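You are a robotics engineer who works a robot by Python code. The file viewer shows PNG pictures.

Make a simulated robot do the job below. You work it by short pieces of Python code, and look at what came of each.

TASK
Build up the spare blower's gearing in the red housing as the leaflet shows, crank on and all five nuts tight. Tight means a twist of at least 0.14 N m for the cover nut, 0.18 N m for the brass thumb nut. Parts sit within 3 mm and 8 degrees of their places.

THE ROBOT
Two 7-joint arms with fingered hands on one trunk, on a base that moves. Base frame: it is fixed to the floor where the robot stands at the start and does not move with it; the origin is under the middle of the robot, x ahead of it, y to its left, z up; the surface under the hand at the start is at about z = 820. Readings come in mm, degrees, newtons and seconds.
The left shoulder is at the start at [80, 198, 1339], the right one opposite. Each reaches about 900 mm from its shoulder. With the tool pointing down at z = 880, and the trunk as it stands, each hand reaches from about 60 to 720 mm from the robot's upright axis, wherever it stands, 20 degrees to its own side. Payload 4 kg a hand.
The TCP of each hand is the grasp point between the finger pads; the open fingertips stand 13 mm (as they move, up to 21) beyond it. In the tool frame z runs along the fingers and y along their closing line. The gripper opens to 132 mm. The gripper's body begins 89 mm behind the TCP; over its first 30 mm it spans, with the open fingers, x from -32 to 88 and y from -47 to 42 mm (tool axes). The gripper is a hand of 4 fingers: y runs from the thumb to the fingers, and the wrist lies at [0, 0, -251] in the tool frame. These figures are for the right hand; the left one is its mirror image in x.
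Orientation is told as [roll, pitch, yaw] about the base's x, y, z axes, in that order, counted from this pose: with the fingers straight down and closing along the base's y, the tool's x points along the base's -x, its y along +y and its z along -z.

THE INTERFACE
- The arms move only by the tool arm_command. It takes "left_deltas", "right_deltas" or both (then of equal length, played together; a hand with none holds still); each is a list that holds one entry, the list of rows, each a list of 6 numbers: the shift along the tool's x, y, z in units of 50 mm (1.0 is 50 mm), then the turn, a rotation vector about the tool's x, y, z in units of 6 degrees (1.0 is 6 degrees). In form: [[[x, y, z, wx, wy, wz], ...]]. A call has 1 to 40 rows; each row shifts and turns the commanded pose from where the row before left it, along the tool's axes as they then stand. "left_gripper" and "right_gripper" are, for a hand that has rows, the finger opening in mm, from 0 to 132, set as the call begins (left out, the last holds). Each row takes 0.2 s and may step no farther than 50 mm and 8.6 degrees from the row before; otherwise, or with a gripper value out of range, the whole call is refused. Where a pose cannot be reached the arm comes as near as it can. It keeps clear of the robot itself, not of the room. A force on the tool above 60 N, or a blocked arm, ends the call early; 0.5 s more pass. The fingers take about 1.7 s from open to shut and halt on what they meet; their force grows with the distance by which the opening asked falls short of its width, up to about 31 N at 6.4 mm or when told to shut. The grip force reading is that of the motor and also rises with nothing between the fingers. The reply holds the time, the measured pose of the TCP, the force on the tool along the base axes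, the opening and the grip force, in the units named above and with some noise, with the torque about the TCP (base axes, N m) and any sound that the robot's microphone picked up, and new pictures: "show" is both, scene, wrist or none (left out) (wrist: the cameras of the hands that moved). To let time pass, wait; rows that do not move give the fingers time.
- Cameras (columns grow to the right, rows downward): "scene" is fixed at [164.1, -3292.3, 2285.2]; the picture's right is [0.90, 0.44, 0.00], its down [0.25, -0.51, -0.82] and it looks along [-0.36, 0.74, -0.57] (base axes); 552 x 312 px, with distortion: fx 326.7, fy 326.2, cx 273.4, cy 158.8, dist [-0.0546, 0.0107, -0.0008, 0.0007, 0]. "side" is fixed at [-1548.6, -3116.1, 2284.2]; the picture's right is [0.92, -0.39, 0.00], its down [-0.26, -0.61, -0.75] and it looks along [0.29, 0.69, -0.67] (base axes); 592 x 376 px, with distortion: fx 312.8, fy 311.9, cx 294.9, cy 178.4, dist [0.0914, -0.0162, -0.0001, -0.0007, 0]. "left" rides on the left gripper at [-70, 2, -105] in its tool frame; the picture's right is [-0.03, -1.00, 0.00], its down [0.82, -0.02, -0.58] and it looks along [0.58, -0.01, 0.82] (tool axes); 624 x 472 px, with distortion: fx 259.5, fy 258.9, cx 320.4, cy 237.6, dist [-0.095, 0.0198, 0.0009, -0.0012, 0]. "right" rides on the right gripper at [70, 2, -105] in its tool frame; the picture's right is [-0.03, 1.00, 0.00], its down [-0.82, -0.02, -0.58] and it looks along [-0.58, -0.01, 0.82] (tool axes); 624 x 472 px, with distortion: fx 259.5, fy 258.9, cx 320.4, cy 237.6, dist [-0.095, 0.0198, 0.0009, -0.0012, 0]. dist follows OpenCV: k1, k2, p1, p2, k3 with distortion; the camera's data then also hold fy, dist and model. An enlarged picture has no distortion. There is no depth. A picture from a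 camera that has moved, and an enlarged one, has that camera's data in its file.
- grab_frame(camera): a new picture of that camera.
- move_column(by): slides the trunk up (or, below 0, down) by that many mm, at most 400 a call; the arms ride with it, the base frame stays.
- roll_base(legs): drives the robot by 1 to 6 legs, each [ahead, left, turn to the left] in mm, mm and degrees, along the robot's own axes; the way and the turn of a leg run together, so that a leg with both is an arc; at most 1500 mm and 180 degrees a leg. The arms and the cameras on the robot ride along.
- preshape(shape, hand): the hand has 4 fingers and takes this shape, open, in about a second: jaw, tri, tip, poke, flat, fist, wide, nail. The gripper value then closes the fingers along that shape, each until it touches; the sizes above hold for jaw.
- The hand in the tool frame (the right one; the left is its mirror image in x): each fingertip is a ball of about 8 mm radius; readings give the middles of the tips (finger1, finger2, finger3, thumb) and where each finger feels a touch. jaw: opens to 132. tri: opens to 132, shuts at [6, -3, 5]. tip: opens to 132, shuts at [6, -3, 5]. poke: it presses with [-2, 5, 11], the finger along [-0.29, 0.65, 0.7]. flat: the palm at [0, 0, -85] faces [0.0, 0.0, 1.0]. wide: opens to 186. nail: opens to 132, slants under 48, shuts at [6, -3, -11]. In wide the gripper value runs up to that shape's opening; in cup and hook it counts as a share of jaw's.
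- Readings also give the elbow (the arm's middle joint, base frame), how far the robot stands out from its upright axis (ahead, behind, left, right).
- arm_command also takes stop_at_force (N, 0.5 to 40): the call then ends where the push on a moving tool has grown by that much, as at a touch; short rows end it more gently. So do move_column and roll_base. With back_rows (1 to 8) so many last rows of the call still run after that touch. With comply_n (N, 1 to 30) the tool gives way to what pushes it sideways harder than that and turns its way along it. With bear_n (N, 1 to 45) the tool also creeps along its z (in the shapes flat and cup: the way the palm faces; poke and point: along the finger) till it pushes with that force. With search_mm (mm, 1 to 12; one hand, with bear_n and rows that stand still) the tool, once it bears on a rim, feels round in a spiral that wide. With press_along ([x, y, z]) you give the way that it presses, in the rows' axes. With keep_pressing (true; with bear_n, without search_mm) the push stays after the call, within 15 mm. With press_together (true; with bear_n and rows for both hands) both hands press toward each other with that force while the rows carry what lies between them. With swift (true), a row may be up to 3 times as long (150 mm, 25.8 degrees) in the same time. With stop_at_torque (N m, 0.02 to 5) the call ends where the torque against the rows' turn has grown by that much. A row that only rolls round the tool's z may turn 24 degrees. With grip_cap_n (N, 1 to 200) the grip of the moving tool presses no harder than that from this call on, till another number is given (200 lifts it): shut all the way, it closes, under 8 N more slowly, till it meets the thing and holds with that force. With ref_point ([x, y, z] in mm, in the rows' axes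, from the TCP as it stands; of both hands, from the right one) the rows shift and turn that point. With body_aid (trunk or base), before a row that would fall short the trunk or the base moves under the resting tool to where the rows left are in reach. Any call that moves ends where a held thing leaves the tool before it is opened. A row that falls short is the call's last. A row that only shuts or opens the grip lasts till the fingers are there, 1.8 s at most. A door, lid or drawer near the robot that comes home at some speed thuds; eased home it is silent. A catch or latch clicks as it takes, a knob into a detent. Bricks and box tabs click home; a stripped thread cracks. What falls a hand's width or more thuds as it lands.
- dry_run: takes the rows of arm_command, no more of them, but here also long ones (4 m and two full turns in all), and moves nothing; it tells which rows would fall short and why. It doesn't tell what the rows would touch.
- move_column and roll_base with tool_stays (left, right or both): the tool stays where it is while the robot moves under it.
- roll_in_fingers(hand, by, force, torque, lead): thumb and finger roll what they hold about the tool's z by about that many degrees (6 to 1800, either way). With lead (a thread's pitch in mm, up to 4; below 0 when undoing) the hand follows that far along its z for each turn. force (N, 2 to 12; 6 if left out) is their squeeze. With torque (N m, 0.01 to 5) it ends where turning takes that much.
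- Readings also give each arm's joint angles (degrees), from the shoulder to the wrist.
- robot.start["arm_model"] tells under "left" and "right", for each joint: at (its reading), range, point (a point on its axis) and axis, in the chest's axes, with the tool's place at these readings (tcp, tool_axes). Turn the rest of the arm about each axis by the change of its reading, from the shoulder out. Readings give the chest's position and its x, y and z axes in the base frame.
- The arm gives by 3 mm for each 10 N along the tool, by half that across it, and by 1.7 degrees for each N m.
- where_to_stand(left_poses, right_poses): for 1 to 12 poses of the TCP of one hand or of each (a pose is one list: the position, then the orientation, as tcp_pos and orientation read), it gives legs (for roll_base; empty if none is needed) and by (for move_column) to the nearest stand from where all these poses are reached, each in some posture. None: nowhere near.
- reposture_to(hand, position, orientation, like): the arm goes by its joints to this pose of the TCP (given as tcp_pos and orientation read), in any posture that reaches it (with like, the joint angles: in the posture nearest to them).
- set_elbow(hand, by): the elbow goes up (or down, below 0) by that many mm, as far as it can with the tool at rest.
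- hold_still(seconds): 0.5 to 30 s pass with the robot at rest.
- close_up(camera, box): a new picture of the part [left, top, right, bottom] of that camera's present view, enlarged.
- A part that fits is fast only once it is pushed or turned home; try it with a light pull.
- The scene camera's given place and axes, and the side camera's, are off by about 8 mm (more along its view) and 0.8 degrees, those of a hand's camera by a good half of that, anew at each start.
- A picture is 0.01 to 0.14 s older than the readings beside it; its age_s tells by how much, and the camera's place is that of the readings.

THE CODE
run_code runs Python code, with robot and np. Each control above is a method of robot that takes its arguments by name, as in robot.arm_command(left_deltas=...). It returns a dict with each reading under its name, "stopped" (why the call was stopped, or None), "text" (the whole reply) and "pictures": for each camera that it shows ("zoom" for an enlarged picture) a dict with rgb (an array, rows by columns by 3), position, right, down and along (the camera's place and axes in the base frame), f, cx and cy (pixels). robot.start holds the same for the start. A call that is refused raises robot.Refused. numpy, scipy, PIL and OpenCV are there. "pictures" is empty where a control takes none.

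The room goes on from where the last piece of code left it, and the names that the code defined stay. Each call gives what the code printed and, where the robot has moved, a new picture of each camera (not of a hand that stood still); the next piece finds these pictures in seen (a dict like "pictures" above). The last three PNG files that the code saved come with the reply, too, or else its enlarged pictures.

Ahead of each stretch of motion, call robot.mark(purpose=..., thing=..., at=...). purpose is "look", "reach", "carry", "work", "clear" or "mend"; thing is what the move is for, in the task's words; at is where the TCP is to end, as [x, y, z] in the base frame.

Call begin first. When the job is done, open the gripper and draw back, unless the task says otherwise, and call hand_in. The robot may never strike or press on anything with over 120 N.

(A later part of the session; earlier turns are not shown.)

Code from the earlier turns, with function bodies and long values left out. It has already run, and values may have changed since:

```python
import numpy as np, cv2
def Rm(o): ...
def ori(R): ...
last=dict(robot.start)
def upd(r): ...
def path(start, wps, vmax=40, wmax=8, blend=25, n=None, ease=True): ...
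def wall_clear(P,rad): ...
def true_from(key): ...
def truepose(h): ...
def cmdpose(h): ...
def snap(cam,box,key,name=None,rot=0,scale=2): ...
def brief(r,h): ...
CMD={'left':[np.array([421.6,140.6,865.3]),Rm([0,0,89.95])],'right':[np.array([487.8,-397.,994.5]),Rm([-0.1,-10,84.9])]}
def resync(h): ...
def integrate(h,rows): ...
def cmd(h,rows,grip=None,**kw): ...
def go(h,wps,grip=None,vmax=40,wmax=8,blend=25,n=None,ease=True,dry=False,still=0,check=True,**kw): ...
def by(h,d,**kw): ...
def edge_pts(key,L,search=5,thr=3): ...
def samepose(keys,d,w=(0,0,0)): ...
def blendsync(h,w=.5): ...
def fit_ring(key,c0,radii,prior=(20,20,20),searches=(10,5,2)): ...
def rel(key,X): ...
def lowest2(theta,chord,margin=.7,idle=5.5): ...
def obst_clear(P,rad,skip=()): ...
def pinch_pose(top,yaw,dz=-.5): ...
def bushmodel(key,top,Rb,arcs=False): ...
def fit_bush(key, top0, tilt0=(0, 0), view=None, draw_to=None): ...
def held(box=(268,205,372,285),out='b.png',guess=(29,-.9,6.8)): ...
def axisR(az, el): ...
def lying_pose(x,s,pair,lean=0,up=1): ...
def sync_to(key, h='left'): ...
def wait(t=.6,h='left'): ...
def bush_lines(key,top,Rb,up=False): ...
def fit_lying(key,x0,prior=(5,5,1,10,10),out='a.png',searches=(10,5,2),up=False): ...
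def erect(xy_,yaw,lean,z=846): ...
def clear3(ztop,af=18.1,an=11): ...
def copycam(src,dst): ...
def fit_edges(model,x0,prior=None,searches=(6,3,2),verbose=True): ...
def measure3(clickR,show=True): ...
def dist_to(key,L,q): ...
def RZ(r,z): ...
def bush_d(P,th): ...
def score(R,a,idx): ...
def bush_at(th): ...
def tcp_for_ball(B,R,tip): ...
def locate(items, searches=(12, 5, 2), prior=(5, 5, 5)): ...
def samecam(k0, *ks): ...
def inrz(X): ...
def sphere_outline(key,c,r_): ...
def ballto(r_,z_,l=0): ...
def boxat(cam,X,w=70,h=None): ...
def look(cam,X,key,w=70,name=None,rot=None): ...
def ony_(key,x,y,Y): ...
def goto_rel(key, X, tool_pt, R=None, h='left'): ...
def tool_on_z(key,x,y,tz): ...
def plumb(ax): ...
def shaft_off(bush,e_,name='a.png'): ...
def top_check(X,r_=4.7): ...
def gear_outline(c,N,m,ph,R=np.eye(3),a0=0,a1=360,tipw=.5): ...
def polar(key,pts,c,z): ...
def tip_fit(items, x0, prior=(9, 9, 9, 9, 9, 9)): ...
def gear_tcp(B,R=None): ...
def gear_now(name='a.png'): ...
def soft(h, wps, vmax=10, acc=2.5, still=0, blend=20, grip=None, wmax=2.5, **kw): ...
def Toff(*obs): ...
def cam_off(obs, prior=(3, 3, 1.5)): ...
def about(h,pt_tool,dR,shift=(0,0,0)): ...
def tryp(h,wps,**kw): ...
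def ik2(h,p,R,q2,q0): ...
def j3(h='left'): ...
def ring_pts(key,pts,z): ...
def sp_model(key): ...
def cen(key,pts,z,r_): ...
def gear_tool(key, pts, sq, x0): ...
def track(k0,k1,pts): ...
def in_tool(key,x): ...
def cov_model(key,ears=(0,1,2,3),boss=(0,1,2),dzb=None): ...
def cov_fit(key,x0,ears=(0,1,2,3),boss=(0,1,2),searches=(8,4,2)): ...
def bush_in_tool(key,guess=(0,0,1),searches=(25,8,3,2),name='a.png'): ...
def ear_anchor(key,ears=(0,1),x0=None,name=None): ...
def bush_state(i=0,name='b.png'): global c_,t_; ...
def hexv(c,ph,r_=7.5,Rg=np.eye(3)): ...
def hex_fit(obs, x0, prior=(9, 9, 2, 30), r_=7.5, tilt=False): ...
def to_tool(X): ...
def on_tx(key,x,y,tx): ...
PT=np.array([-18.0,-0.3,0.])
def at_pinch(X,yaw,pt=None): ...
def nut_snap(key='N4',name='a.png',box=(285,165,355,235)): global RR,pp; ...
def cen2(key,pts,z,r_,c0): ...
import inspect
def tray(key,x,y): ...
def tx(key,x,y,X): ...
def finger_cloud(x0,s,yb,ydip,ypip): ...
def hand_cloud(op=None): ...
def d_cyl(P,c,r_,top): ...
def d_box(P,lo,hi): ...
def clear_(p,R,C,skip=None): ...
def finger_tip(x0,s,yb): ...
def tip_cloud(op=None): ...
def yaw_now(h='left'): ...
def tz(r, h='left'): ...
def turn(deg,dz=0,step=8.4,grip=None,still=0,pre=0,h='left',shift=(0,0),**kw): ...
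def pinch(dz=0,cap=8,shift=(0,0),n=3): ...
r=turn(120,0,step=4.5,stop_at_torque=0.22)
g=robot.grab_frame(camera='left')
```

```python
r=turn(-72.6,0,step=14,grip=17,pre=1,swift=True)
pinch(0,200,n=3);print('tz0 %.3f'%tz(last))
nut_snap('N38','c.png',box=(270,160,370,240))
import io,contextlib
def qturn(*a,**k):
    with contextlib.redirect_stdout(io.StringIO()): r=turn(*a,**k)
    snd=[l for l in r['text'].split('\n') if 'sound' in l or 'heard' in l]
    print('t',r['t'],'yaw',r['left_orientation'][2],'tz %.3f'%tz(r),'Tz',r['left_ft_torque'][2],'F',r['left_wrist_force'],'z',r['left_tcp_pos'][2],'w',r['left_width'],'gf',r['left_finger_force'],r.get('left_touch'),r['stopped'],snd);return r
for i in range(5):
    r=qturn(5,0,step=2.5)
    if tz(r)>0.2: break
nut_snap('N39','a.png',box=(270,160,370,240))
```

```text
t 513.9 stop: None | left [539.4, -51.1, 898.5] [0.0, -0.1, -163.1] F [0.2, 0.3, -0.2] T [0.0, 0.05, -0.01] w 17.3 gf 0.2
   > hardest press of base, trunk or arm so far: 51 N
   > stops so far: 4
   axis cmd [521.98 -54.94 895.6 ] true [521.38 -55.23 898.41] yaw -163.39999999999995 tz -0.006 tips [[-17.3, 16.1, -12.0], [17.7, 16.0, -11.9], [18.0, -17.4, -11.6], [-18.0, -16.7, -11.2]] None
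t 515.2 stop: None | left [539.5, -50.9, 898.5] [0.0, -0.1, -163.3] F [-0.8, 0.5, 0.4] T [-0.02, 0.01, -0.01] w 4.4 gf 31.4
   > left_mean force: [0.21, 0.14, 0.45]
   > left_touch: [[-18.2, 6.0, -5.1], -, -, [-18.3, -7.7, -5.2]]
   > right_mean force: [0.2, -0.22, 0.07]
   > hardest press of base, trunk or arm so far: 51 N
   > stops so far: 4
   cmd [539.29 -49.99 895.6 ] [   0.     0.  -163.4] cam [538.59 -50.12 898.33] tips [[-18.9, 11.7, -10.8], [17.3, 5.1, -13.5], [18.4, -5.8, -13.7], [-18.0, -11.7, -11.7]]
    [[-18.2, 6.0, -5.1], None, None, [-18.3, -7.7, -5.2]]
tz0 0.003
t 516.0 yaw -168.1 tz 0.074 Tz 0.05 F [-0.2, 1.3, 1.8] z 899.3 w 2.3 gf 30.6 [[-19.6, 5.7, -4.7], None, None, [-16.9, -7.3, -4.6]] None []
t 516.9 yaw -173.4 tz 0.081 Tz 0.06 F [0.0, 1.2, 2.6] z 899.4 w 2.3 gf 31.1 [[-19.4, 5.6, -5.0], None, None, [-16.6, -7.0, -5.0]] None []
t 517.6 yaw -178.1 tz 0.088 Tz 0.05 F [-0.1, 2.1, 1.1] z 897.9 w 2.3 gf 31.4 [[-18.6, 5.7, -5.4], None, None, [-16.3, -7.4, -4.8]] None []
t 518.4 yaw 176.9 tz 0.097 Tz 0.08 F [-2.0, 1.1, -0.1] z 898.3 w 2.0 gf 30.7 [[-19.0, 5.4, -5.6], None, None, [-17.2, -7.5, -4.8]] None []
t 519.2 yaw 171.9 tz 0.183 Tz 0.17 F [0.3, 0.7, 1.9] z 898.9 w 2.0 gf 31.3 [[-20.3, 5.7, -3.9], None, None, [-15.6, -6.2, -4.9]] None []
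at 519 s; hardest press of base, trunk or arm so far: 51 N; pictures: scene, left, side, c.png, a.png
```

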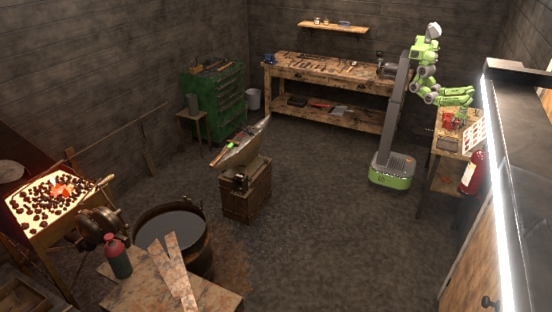

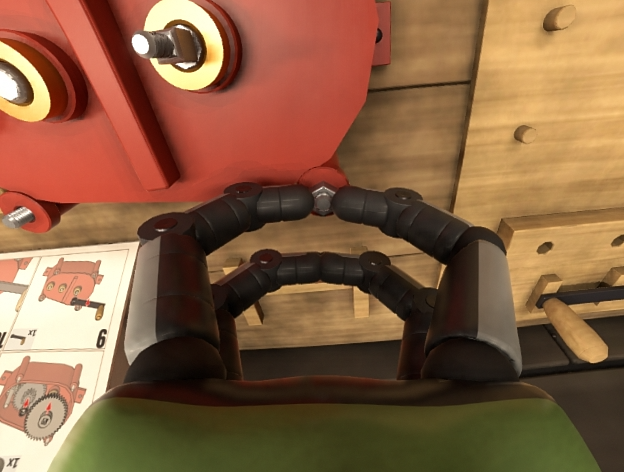

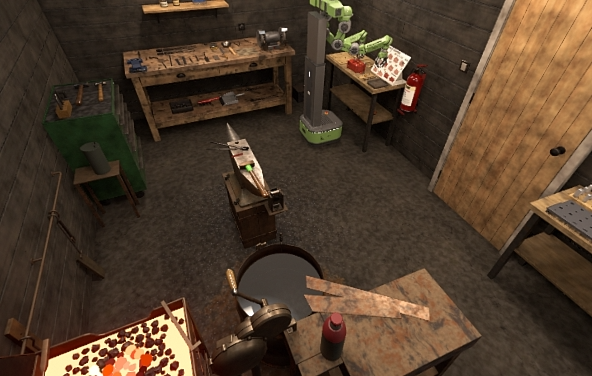

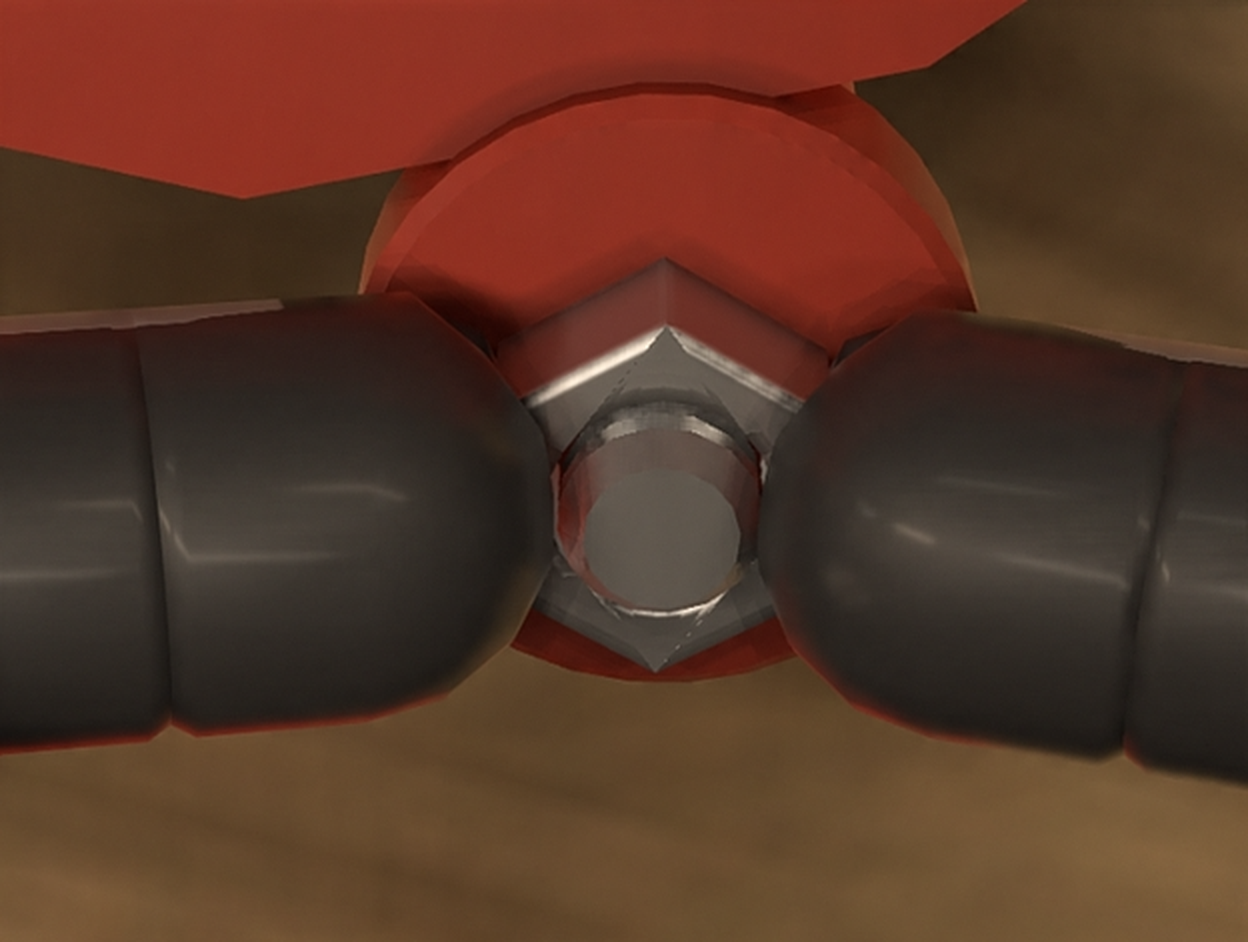

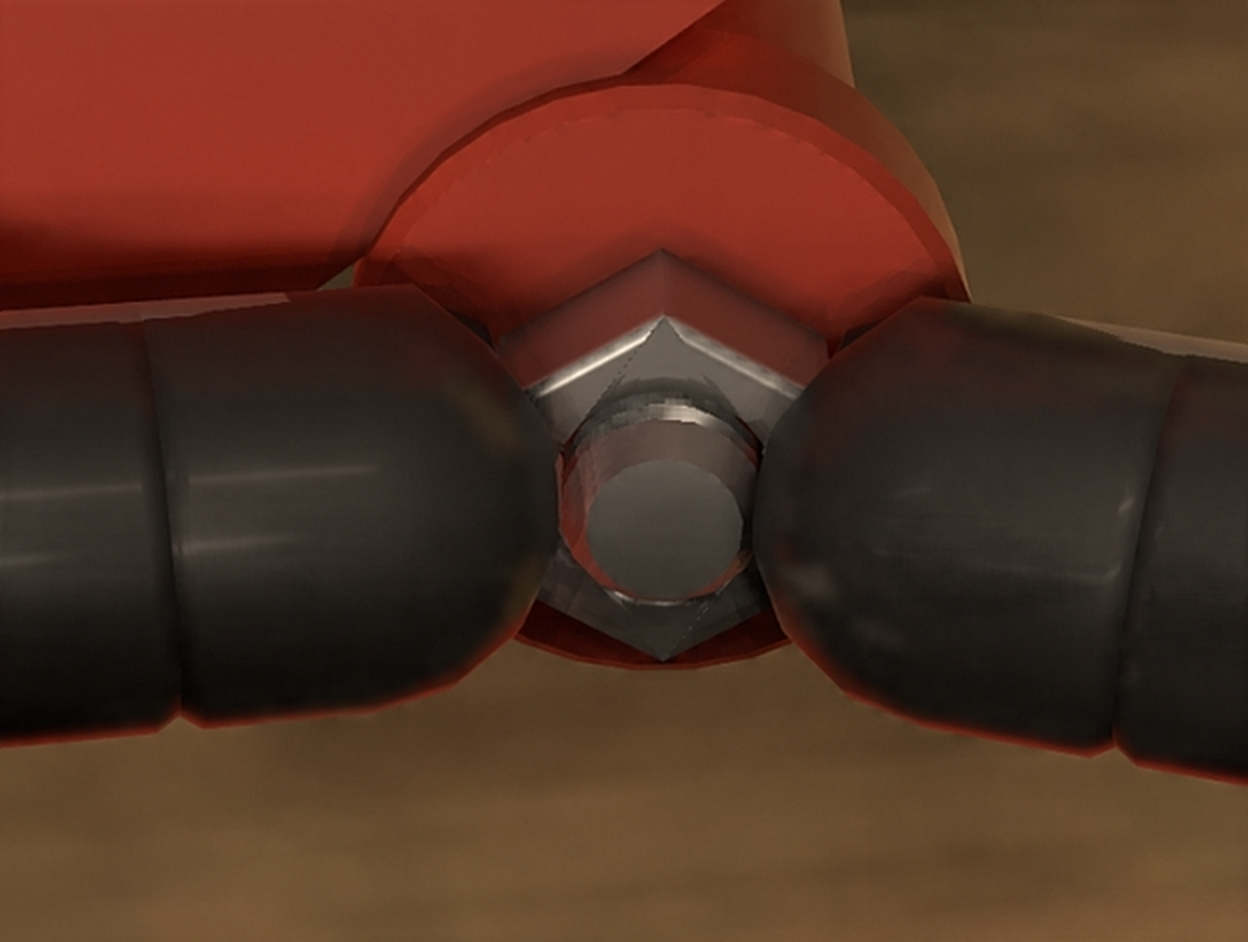

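```python
for i in range(3):
    r=qturn(4,0,step=2)
    if tz(r)>0.24: break
for i in range(2):
    r=upd(robot.hold_still(seconds=.5));print('tz %.3f'%tz(r),r['left_ft_torque'],r['left_mean force'])
nut_snap('N40','a.png',box=(270,160,370,240))
look('right',np.array([521.8,-55.9,905]),'R36',40,'b.png')
```

```text
t 520.0 yaw 168.0 tz 0.195 Tz 0.18 F [0.6, 0.7, 1.9] z 899.0 w 2.0 gf 30.9 [[-20.7, 5.5, -4.3], None, None, [-15.6, -7.2, -5.0]] None []
t 520.6 yaw 164.1 tz 0.208 Tz 0.2 F [1.6, 0.0, 1.7] z 898.2 w 2.0 gf 31.3 [[-20.5, 6.4, -4.5], None, None, [-16.2, -6.8, -5.2]] None []
t 521.3 yaw 160.4 tz 0.251 Tz 0.22 F [0.3, 1.7, 2.6] z 898.6 w 2.0 gf 31.0 [[-21.4, 6.0, -3.8], None, None, [-15.5, -7.9, -5.2]] None []
tz 0.246 [0.06, 0.02, 0.21] [-0.61, 1.62, 2.28]
tz 0.221 [0.01, 0.02, 0.21] [-0.64, 1.65, 2.15]
at 522 s; hardest press of base, trunk or arm so far: 51 N; pictures: scene, left, side, a.png, b.png
```

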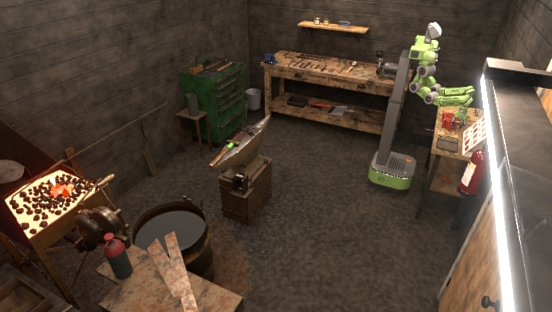

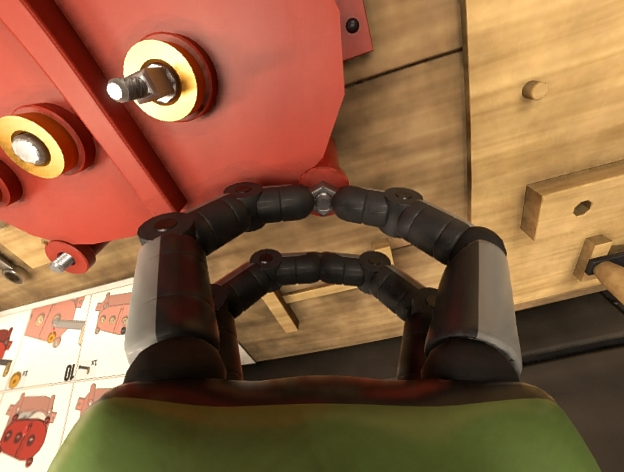

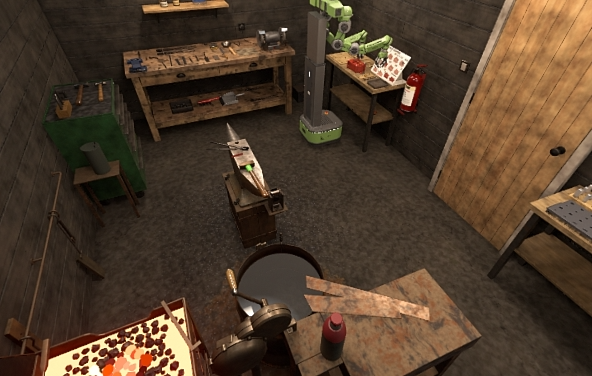

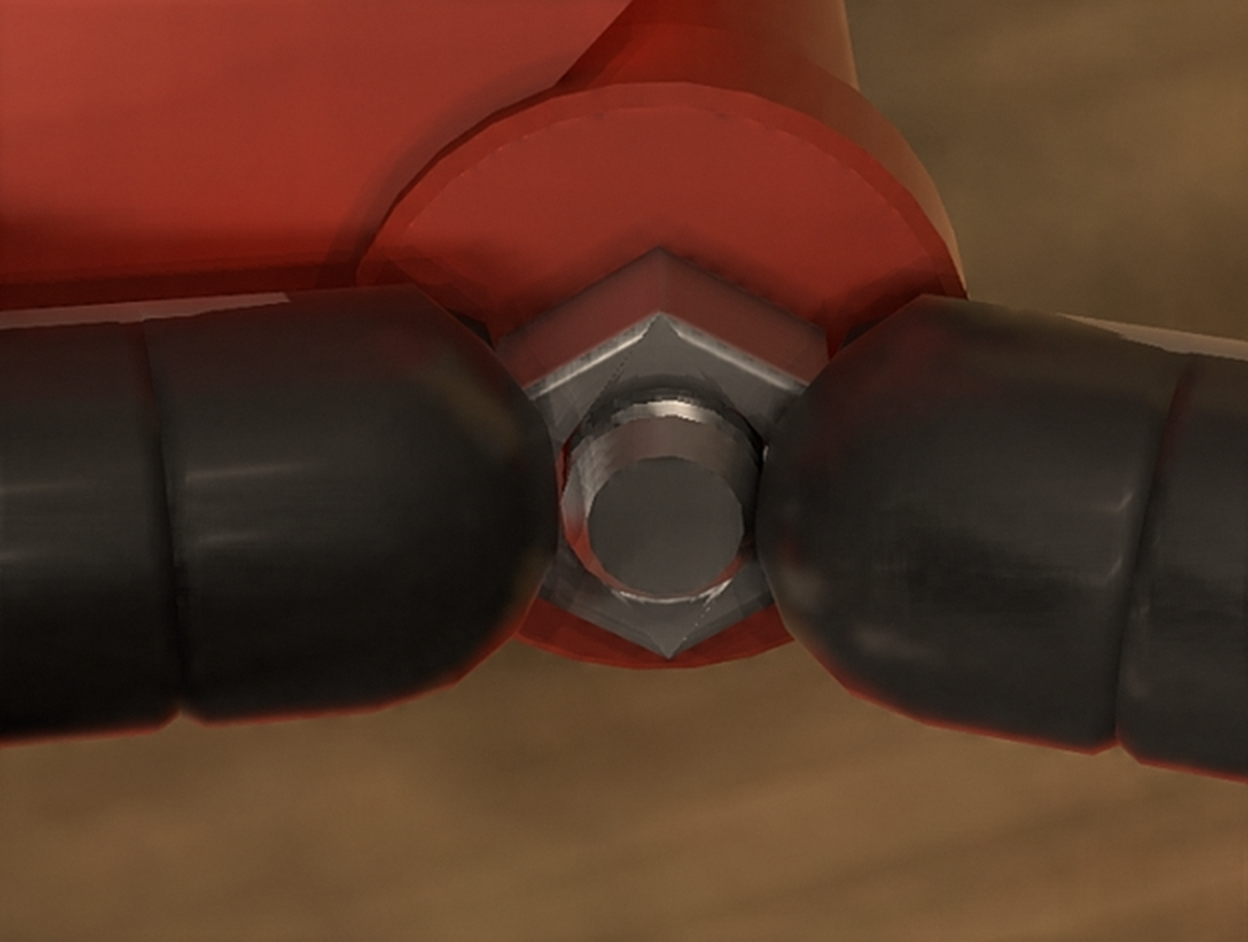

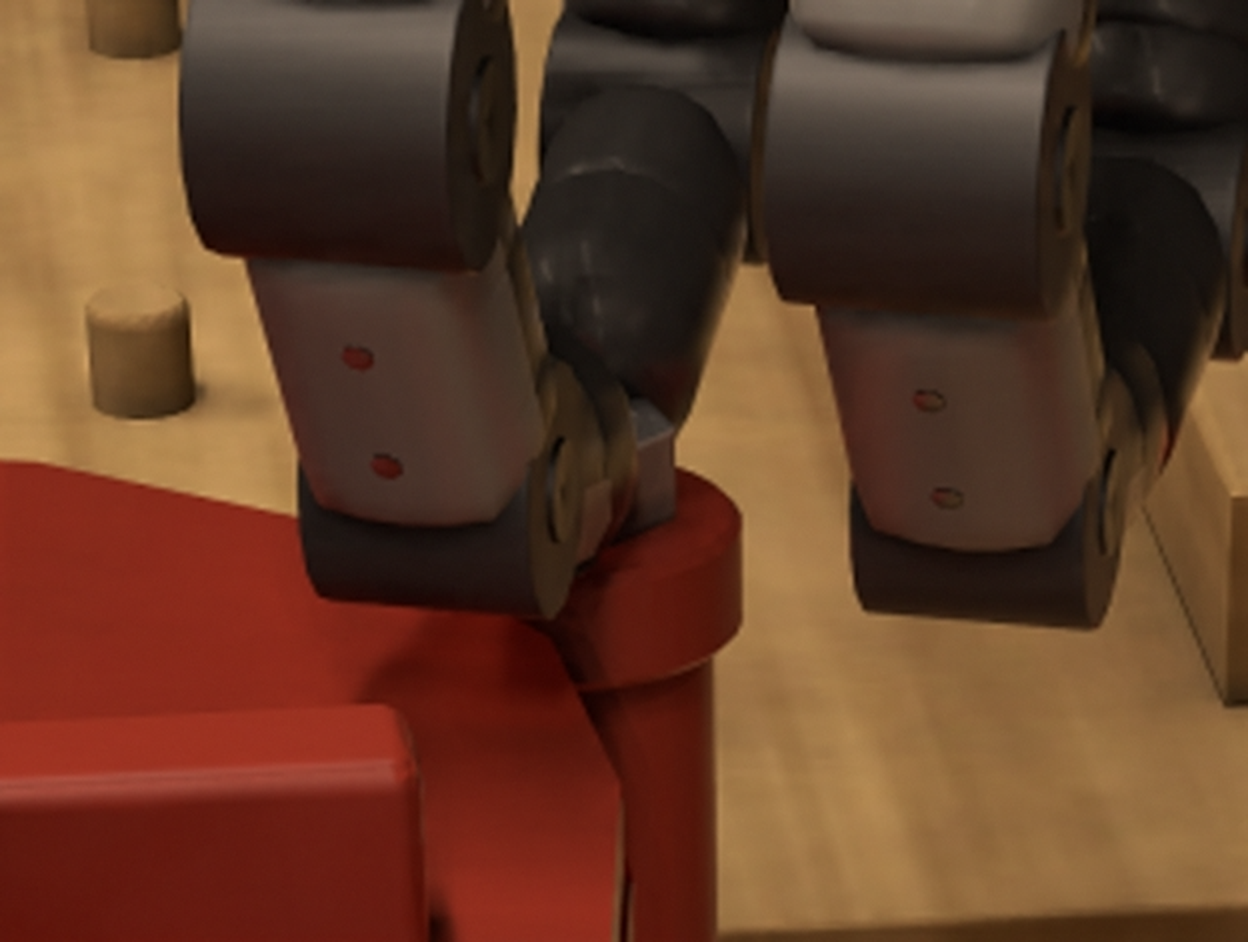

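```python
robot.mark(purpose='reach',thing='cover nut (second, on its peg)',at=[442,-307,829])
p0=CMD['left'][0].copy();R0=CMD['left'][1]
N2=np.array([432.9,-322.5])
wp=[(p0+[0,0,25],None),(p0+[0,-10,62],Rm([0,0,175])),([465,-255,958],Rm([0,0,228])),at_pinch([*N2,925],240),at_pinch([*N2,868],240)]
P=path(CMD['left'],wp,8,8,14);print(min(clear_(p,R,hand_cloud(21),'FL') for p,R in P[4:]))
cmd('left',[[0.]*6],grip=21,grip_cap_n=6)
go('left',wp,vmax=30,blend=14,still=2)
nut_snap('N41','a.png',box=(260,110,380,210))
```

```text
25.790032352532712
t 523.6 stop: None | left [539.0, -62.0, 897.1] [0.1, 0.0, 159.9] F [-0.6, -0.2, 0.3] T [0.02, 0.0, -0.03] w 21.0 gf 0.1
   > left_mean force: [-0.34, 0.48, 0.9]
   > right_mean force: [0.0, 0.06, -0.16]
   > hardest press of base, trunk or arm so far: 51 N
   > stops so far: 4
   cmd [538.78 -61.41 895.6 ] [0. 0. 0.] cam [538.31 -62.16 897.49] tips [[-17.8, 18.8, -11.4], [17.8, 18.1, -10.6], [17.5, -18.2, -11.2], [-19.2, -18.6, -11.6]]
left hand would fall short: row 22, 23, 24, 25, 26, 27, 28, 29, 30, 31, 32, 33, 34 (row 22: joint 6, 7 at its end (1 is at the shoulder); short by 2.0 mm and 6.0 degrees; another posture of the arm reaches the last pose; with body_aid the robot looks for a place from which the rows are in reach)
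left fingertips at the last pose, as now bent (base frame): [[421.0, -308.0, 882.0], [394.0, -332.0, 882.0], [417.0, -360.0, 882.0], [446.0, -337.0, 882.0]]
Traceback (most recent call last):
  File "code255", line 7, in <module>
    go('left',wp,vmax=30,blend=14,still=2)
    ~~^^^^^^^^^^^^^^^^^^^^^^^^^^^^^^^^^^^^
  File "code30", line 21, in go
    print(r['text']); raise RuntimeError('would fall short')
                      ^^^^^^^^^^^^^^^^^^^^^^^^^^^^^^^^^^^^^^
RuntimeError: would fall short
at 524 s; hardest press of base, trunk or arm so far: 51 N; pictures: scene, left, side
```

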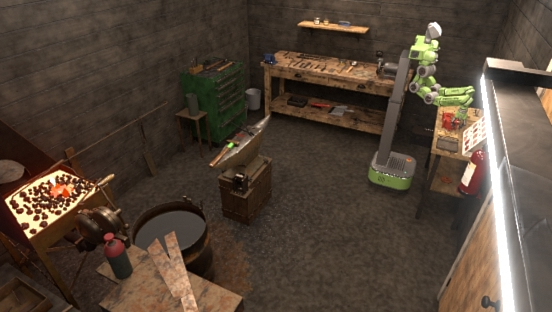

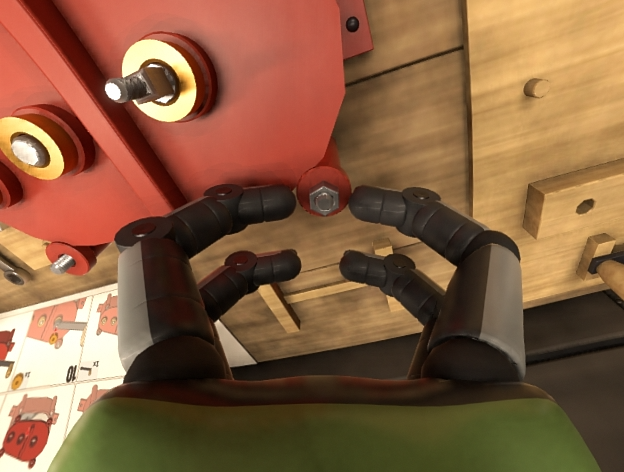

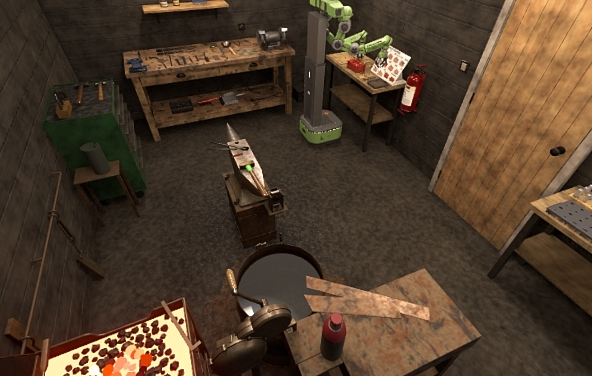

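```python
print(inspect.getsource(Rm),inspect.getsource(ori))
R0=np.diag([-1.,1,-1]);print(ori(CMD['left'][1]),last['left_orientation'])
import builtins
def used_globals():
    s=set()
    for k,f in list(globals().items()):
        if inspect.isfunction(f):
            def walk(c):
                s.update(c.co_names)
                for q in c.co_consts:
                    if inspect.iscode(q): walk(q)
            walk(f.__code__)
    return sorted(n for n in s if n in globals() and not inspect.isfunction(globals()[n]) and not inspect.ismodule(globals()[n]))
print(used_globals())
```

```text
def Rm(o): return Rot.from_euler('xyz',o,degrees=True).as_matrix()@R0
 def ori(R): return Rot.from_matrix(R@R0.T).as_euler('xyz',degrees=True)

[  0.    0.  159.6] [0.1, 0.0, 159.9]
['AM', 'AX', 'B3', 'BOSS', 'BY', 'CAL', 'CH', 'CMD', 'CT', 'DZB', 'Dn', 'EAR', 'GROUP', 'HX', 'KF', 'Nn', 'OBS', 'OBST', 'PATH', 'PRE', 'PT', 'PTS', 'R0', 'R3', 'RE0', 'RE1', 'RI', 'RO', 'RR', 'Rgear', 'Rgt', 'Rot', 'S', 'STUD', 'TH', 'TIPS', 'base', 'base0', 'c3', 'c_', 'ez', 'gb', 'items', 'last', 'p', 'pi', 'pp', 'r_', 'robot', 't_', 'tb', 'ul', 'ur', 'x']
at 524 s; hardest press of base, trunk or arm so far: 51 N; pictures: none, as the robot has not moved
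```

```python
p0=CMD['left'][0].copy()
wp=[(p0+[0,0,25],None),(p0+[0,-10,62],Rm([0,0,175])),([465,-255,958],Rm([0,0,228])),at_pinch([*N2,925],240),at_pinch([*N2,868],240)]
P_=path(CMD['left'],wp,8,8,14);print(min(clear_(a,b,hand_cloud(21),'FL') for a,b in P_[4:]))
go('left',wp,vmax=30,blend=14,still=2)
nut_snap('N41','a.png',box=(260,110,380,210))
```

```text
26.738561765575717
t 527.7 stop: None | left [442.5, -306.6, 871.8] [0.3, 0.0, -120.0] F [0.8, -0.9, -0.2] T [0.04, 0.0, 0.0] w 21.0 gf 0.0
   > left_mean force: [0.02, -0.31, -0.07]
   > right_mean force: [0.09, 0.02, 0.19]
   > hardest press of base, trunk or arm so far: 51 N
   > stops so far: 4
   cmd [ 442.16 -307.06  868.  ] [   0.    0. -120.] cam [ 440.69 -306.69  870.83] tips [[-17.8, 18.8, -11.4], [17.8, 18.1, -10.6], [17.5, -18.2, -11.2], [-19.2, -18.6, -11.6]]
at 528 s; hardest press of base, trunk or arm so far: 51 N; pictures: scene, left, side, a.png
```

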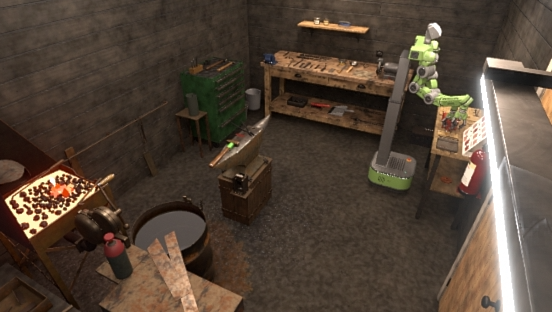

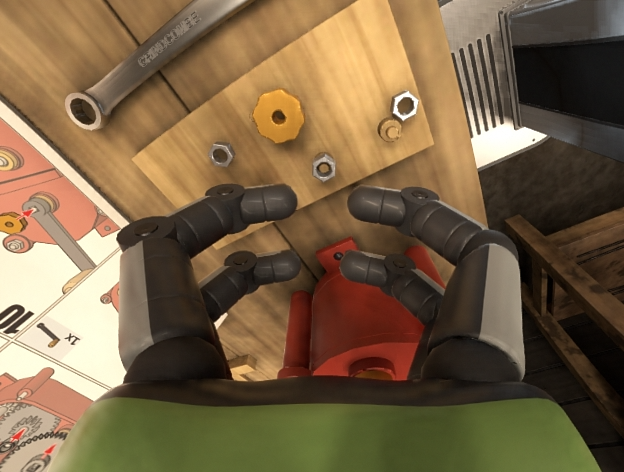

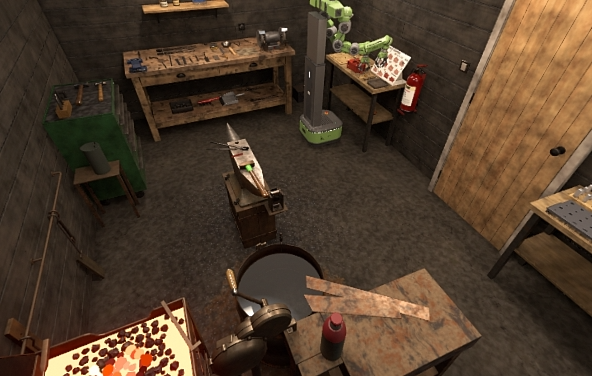

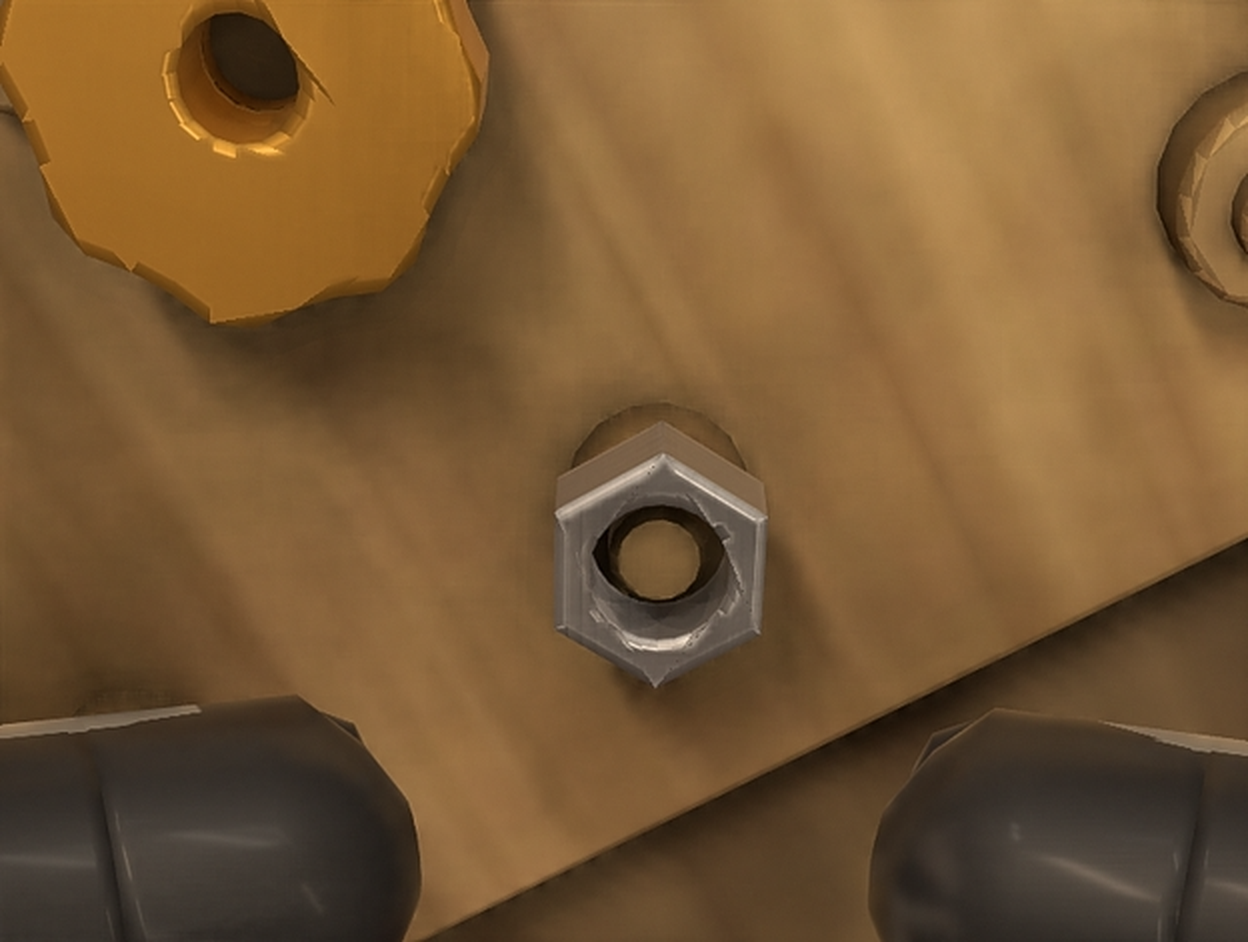

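```python
x=hex_fit([('N41',[(664,454),(768,518),(762,634),(655,688),(555,628),(556,515)],0),('N41',[(661,423),(765,485),(557,480)],-6.5)],[432.9,-322.5,842,0],prior=(9,9,2,40));print(to_tool(x[:3]));xn2=x.copy()
snap('left',[375,75,445,150],'N42','b.png');snap('left',[195,80,315,180],'N43','c.png')
tgt=goto_rel('N41',[x[0],x[1],x[2]-13],PT);print(tgt)
go('left',[(tgt+[0,0,14],None),(tgt,None)],vmax=5,blend=5,still=2,stop_at_force=3)
nut_snap('N44','a.png',box=(270,160,370,240))
```

```text
hex [ 430.67 -321.66  841.38    0.14] rms 1.4
[-17.89  -1.35  29.49]
[ 441.4  -306.58  825.54]
t 530.3 stop: None | left [442.5, -306.3, 827.8] [0.3, 0.0, -120.0] F [0.1, -0.4, 0.3] T [0.0, 0.02, 0.02] w 21.0 gf 0.1
   > left_mean force: [-0.03, -0.31, -0.21]
   > right_mean force: [0.09, -0.08, 0.0]
   > hardest press of base, trunk or arm so far: 51 N
   > stops so far: 4
   cmd [ 441.4  -306.58  825.54] [   0.    0. -120.] cam [ 441.35 -307.22  828.34] tips [[-17.8, 18.8, -11.4], [17.8, 18.1, -10.6], [17.5, -18.2, -11.2], [-19.2, -18.6, -11.6]]
at 530 s; hardest press of base, trunk or arm so far: 51 N; pictures: scene, left, side, b.png, c.png, a.png
```

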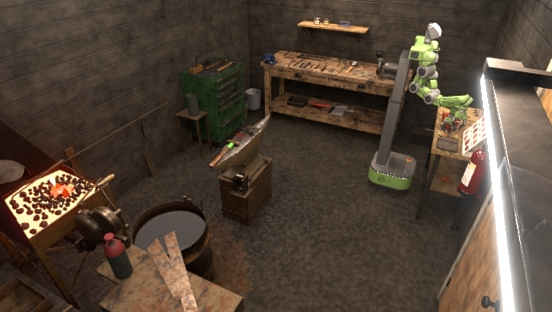

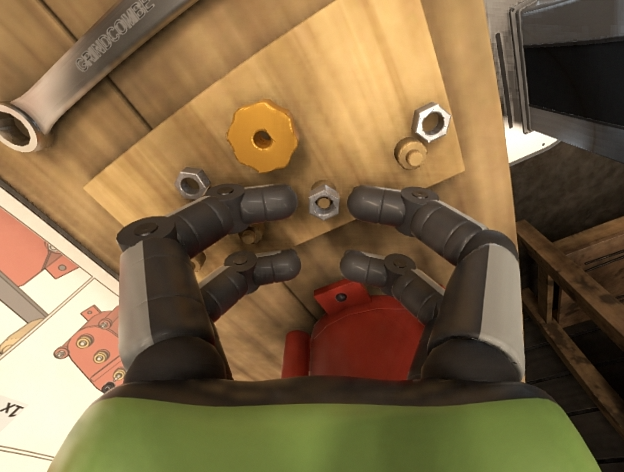

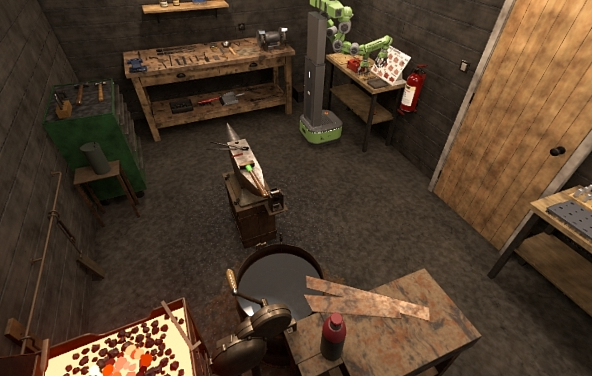

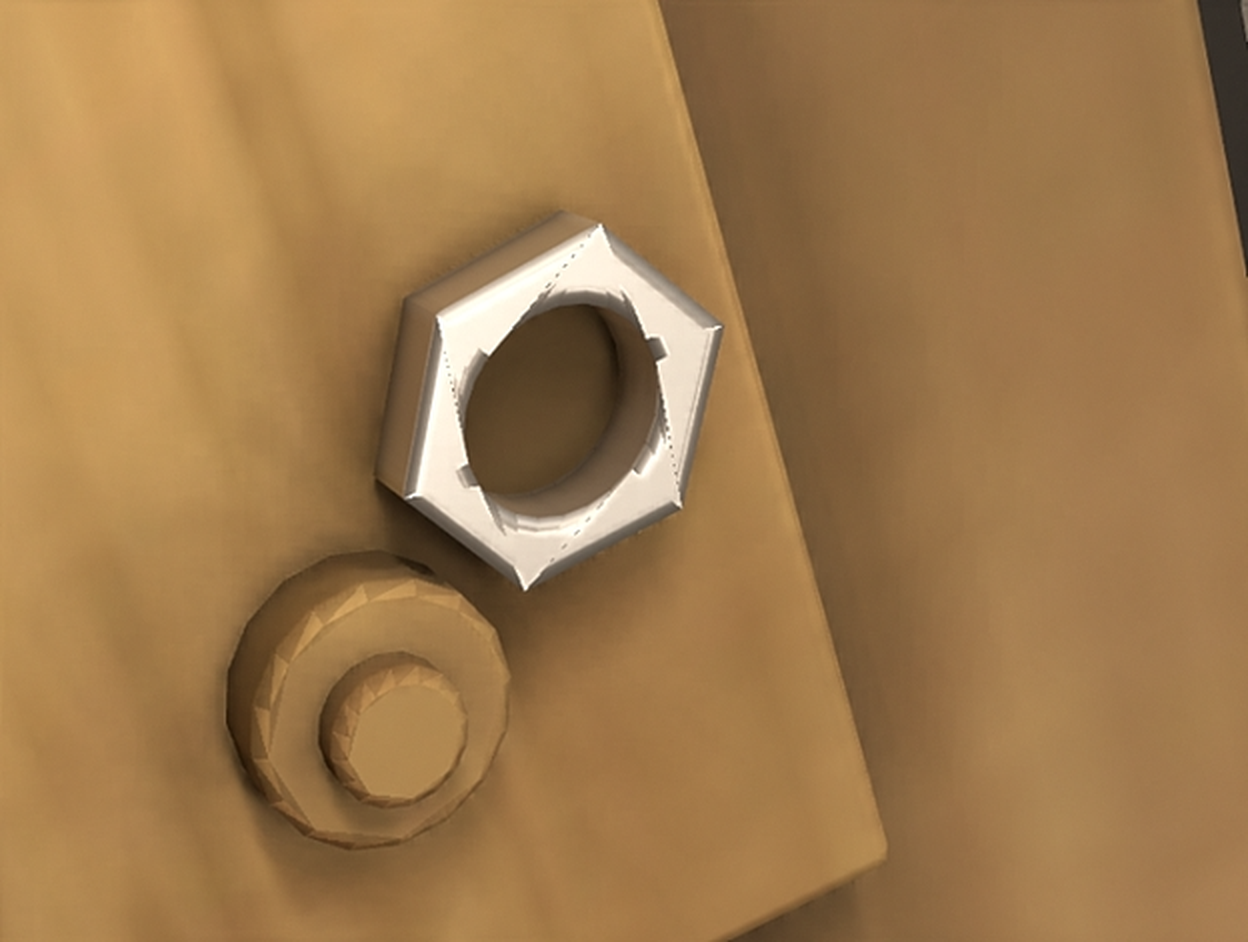

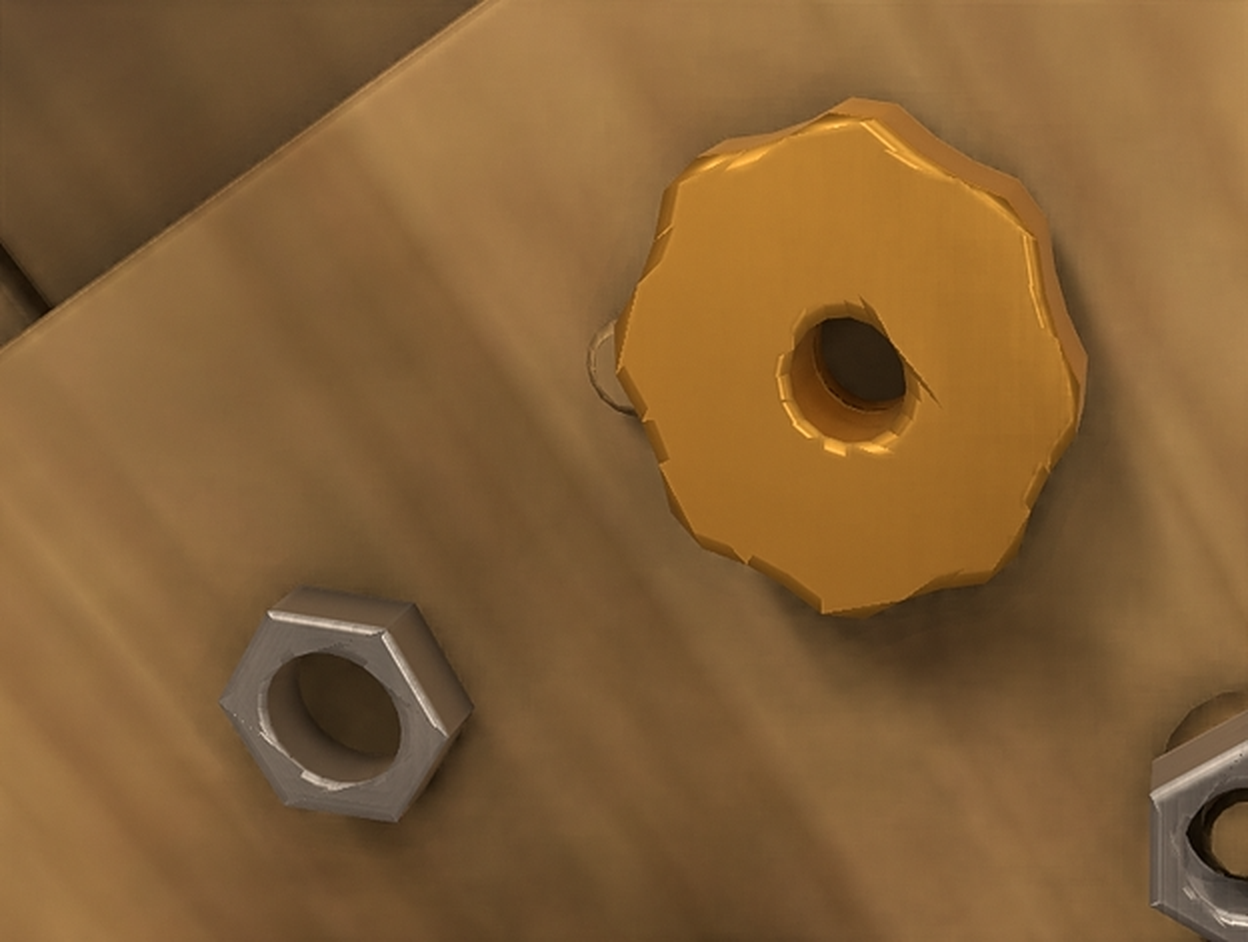

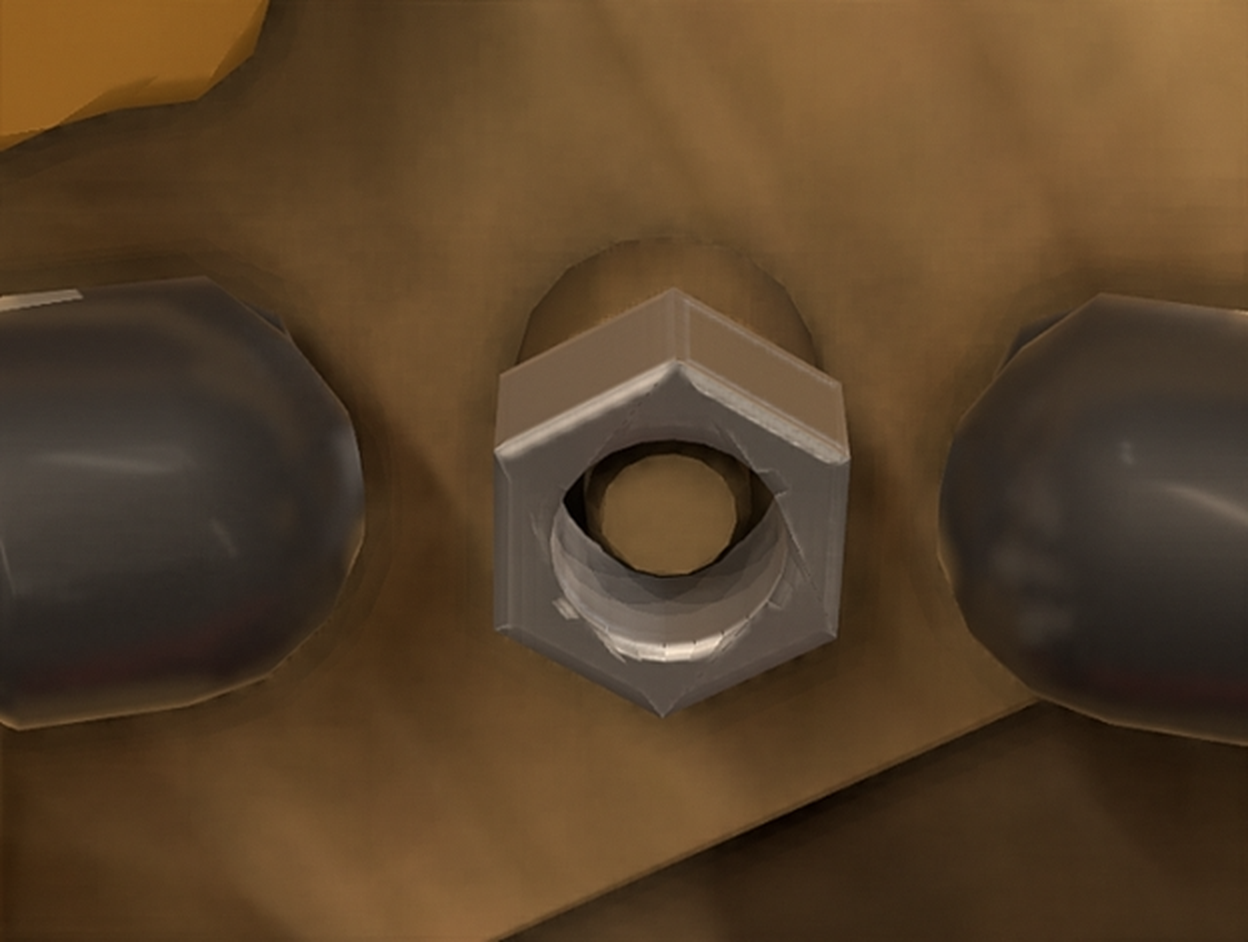

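```python
x=hex_fit([('N44',[(679,360),(849,460),(837,638),(662,716),(495,629),(496,453)],0),('N44',[(676,288),(841,384),(500,376)],-6.5)],[431,-322,842,0],prior=(9,9,2,40));print(to_tool(x[:3]))
cmd('left',[[0.]*6]*2,grip=0,grip_cap_n=6);print(last.get('left_touch'))
robot.mark(purpose='carry',thing='cover nut (second) to the near left stud',at=[385.2,-71.3,900])
by('left',[0,0,18],vmax=5)
nut_snap('N45','a.png',box=(270,160,370,240))
```

```text
hex [ 432.01 -322.23  840.53   -0.32] rms 1.3
[-17.7   -0.6  -12.15]
t 531.6 stop: None | left [442.5, -306.3, 827.7] [0.3, 0.0, -120.0] F [-0.1, 0.0, 0.7] T [-0.01, 0.01, 0.02] w 5.4 gf 5.2
   > left_mean force: [-0.01, -0.16, 0.03]
   > left_touch: [[-17.8, 5.8, -11.7], -, -, [-19.4, -6.3, -11.0]]
   > right_mean force: [0.02, 0.04, 0.18]
   > hardest press of base, trunk or arm so far: 51 N
   > stops so far: 4
   cmd [ 441.4  -306.58  825.54] [   0.    0. -120.] cam [ 441.24 -307.21  828.24] tips [[-17.7, 12.0, -10.3], [18.1, 5.9, -11.9], [17.5, -5.5, -12.4], [-18.7, -12.7, -11.5]]
[[-17.8, 5.8, -11.7], None, None, [-19.4, -6.3, -11.0]]
t 533.3 stop: None | left [441.4, -307.2, 847.1] [0.3, 0.0, -120.0] F [0.4, -0.7, -0.3] T [-0.01, 0.01, -0.01] w 4.4 gf 5.8
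   > left_touch: [[-18.0, 6.1, -10.5], -, -, [-19.1, -7.2, -10.5]]
   > hardest press of base, trunk or arm so far: 51 N
   > stops so far: 4
   cmd [ 441.4  -306.58  843.54] [   0.    0. -120.] cam [ 441.74 -307.21  846.86] tips [[-17.7, 12.0, -10.3], [18.1, 5.9, -11.9], [17.5, -5.5, -12.4], [-18.7, -12.7, -11.5]]
at 533 s; hardest press of base, trunk or arm so far: 51 N; pictures: scene, left, side, a.png
```

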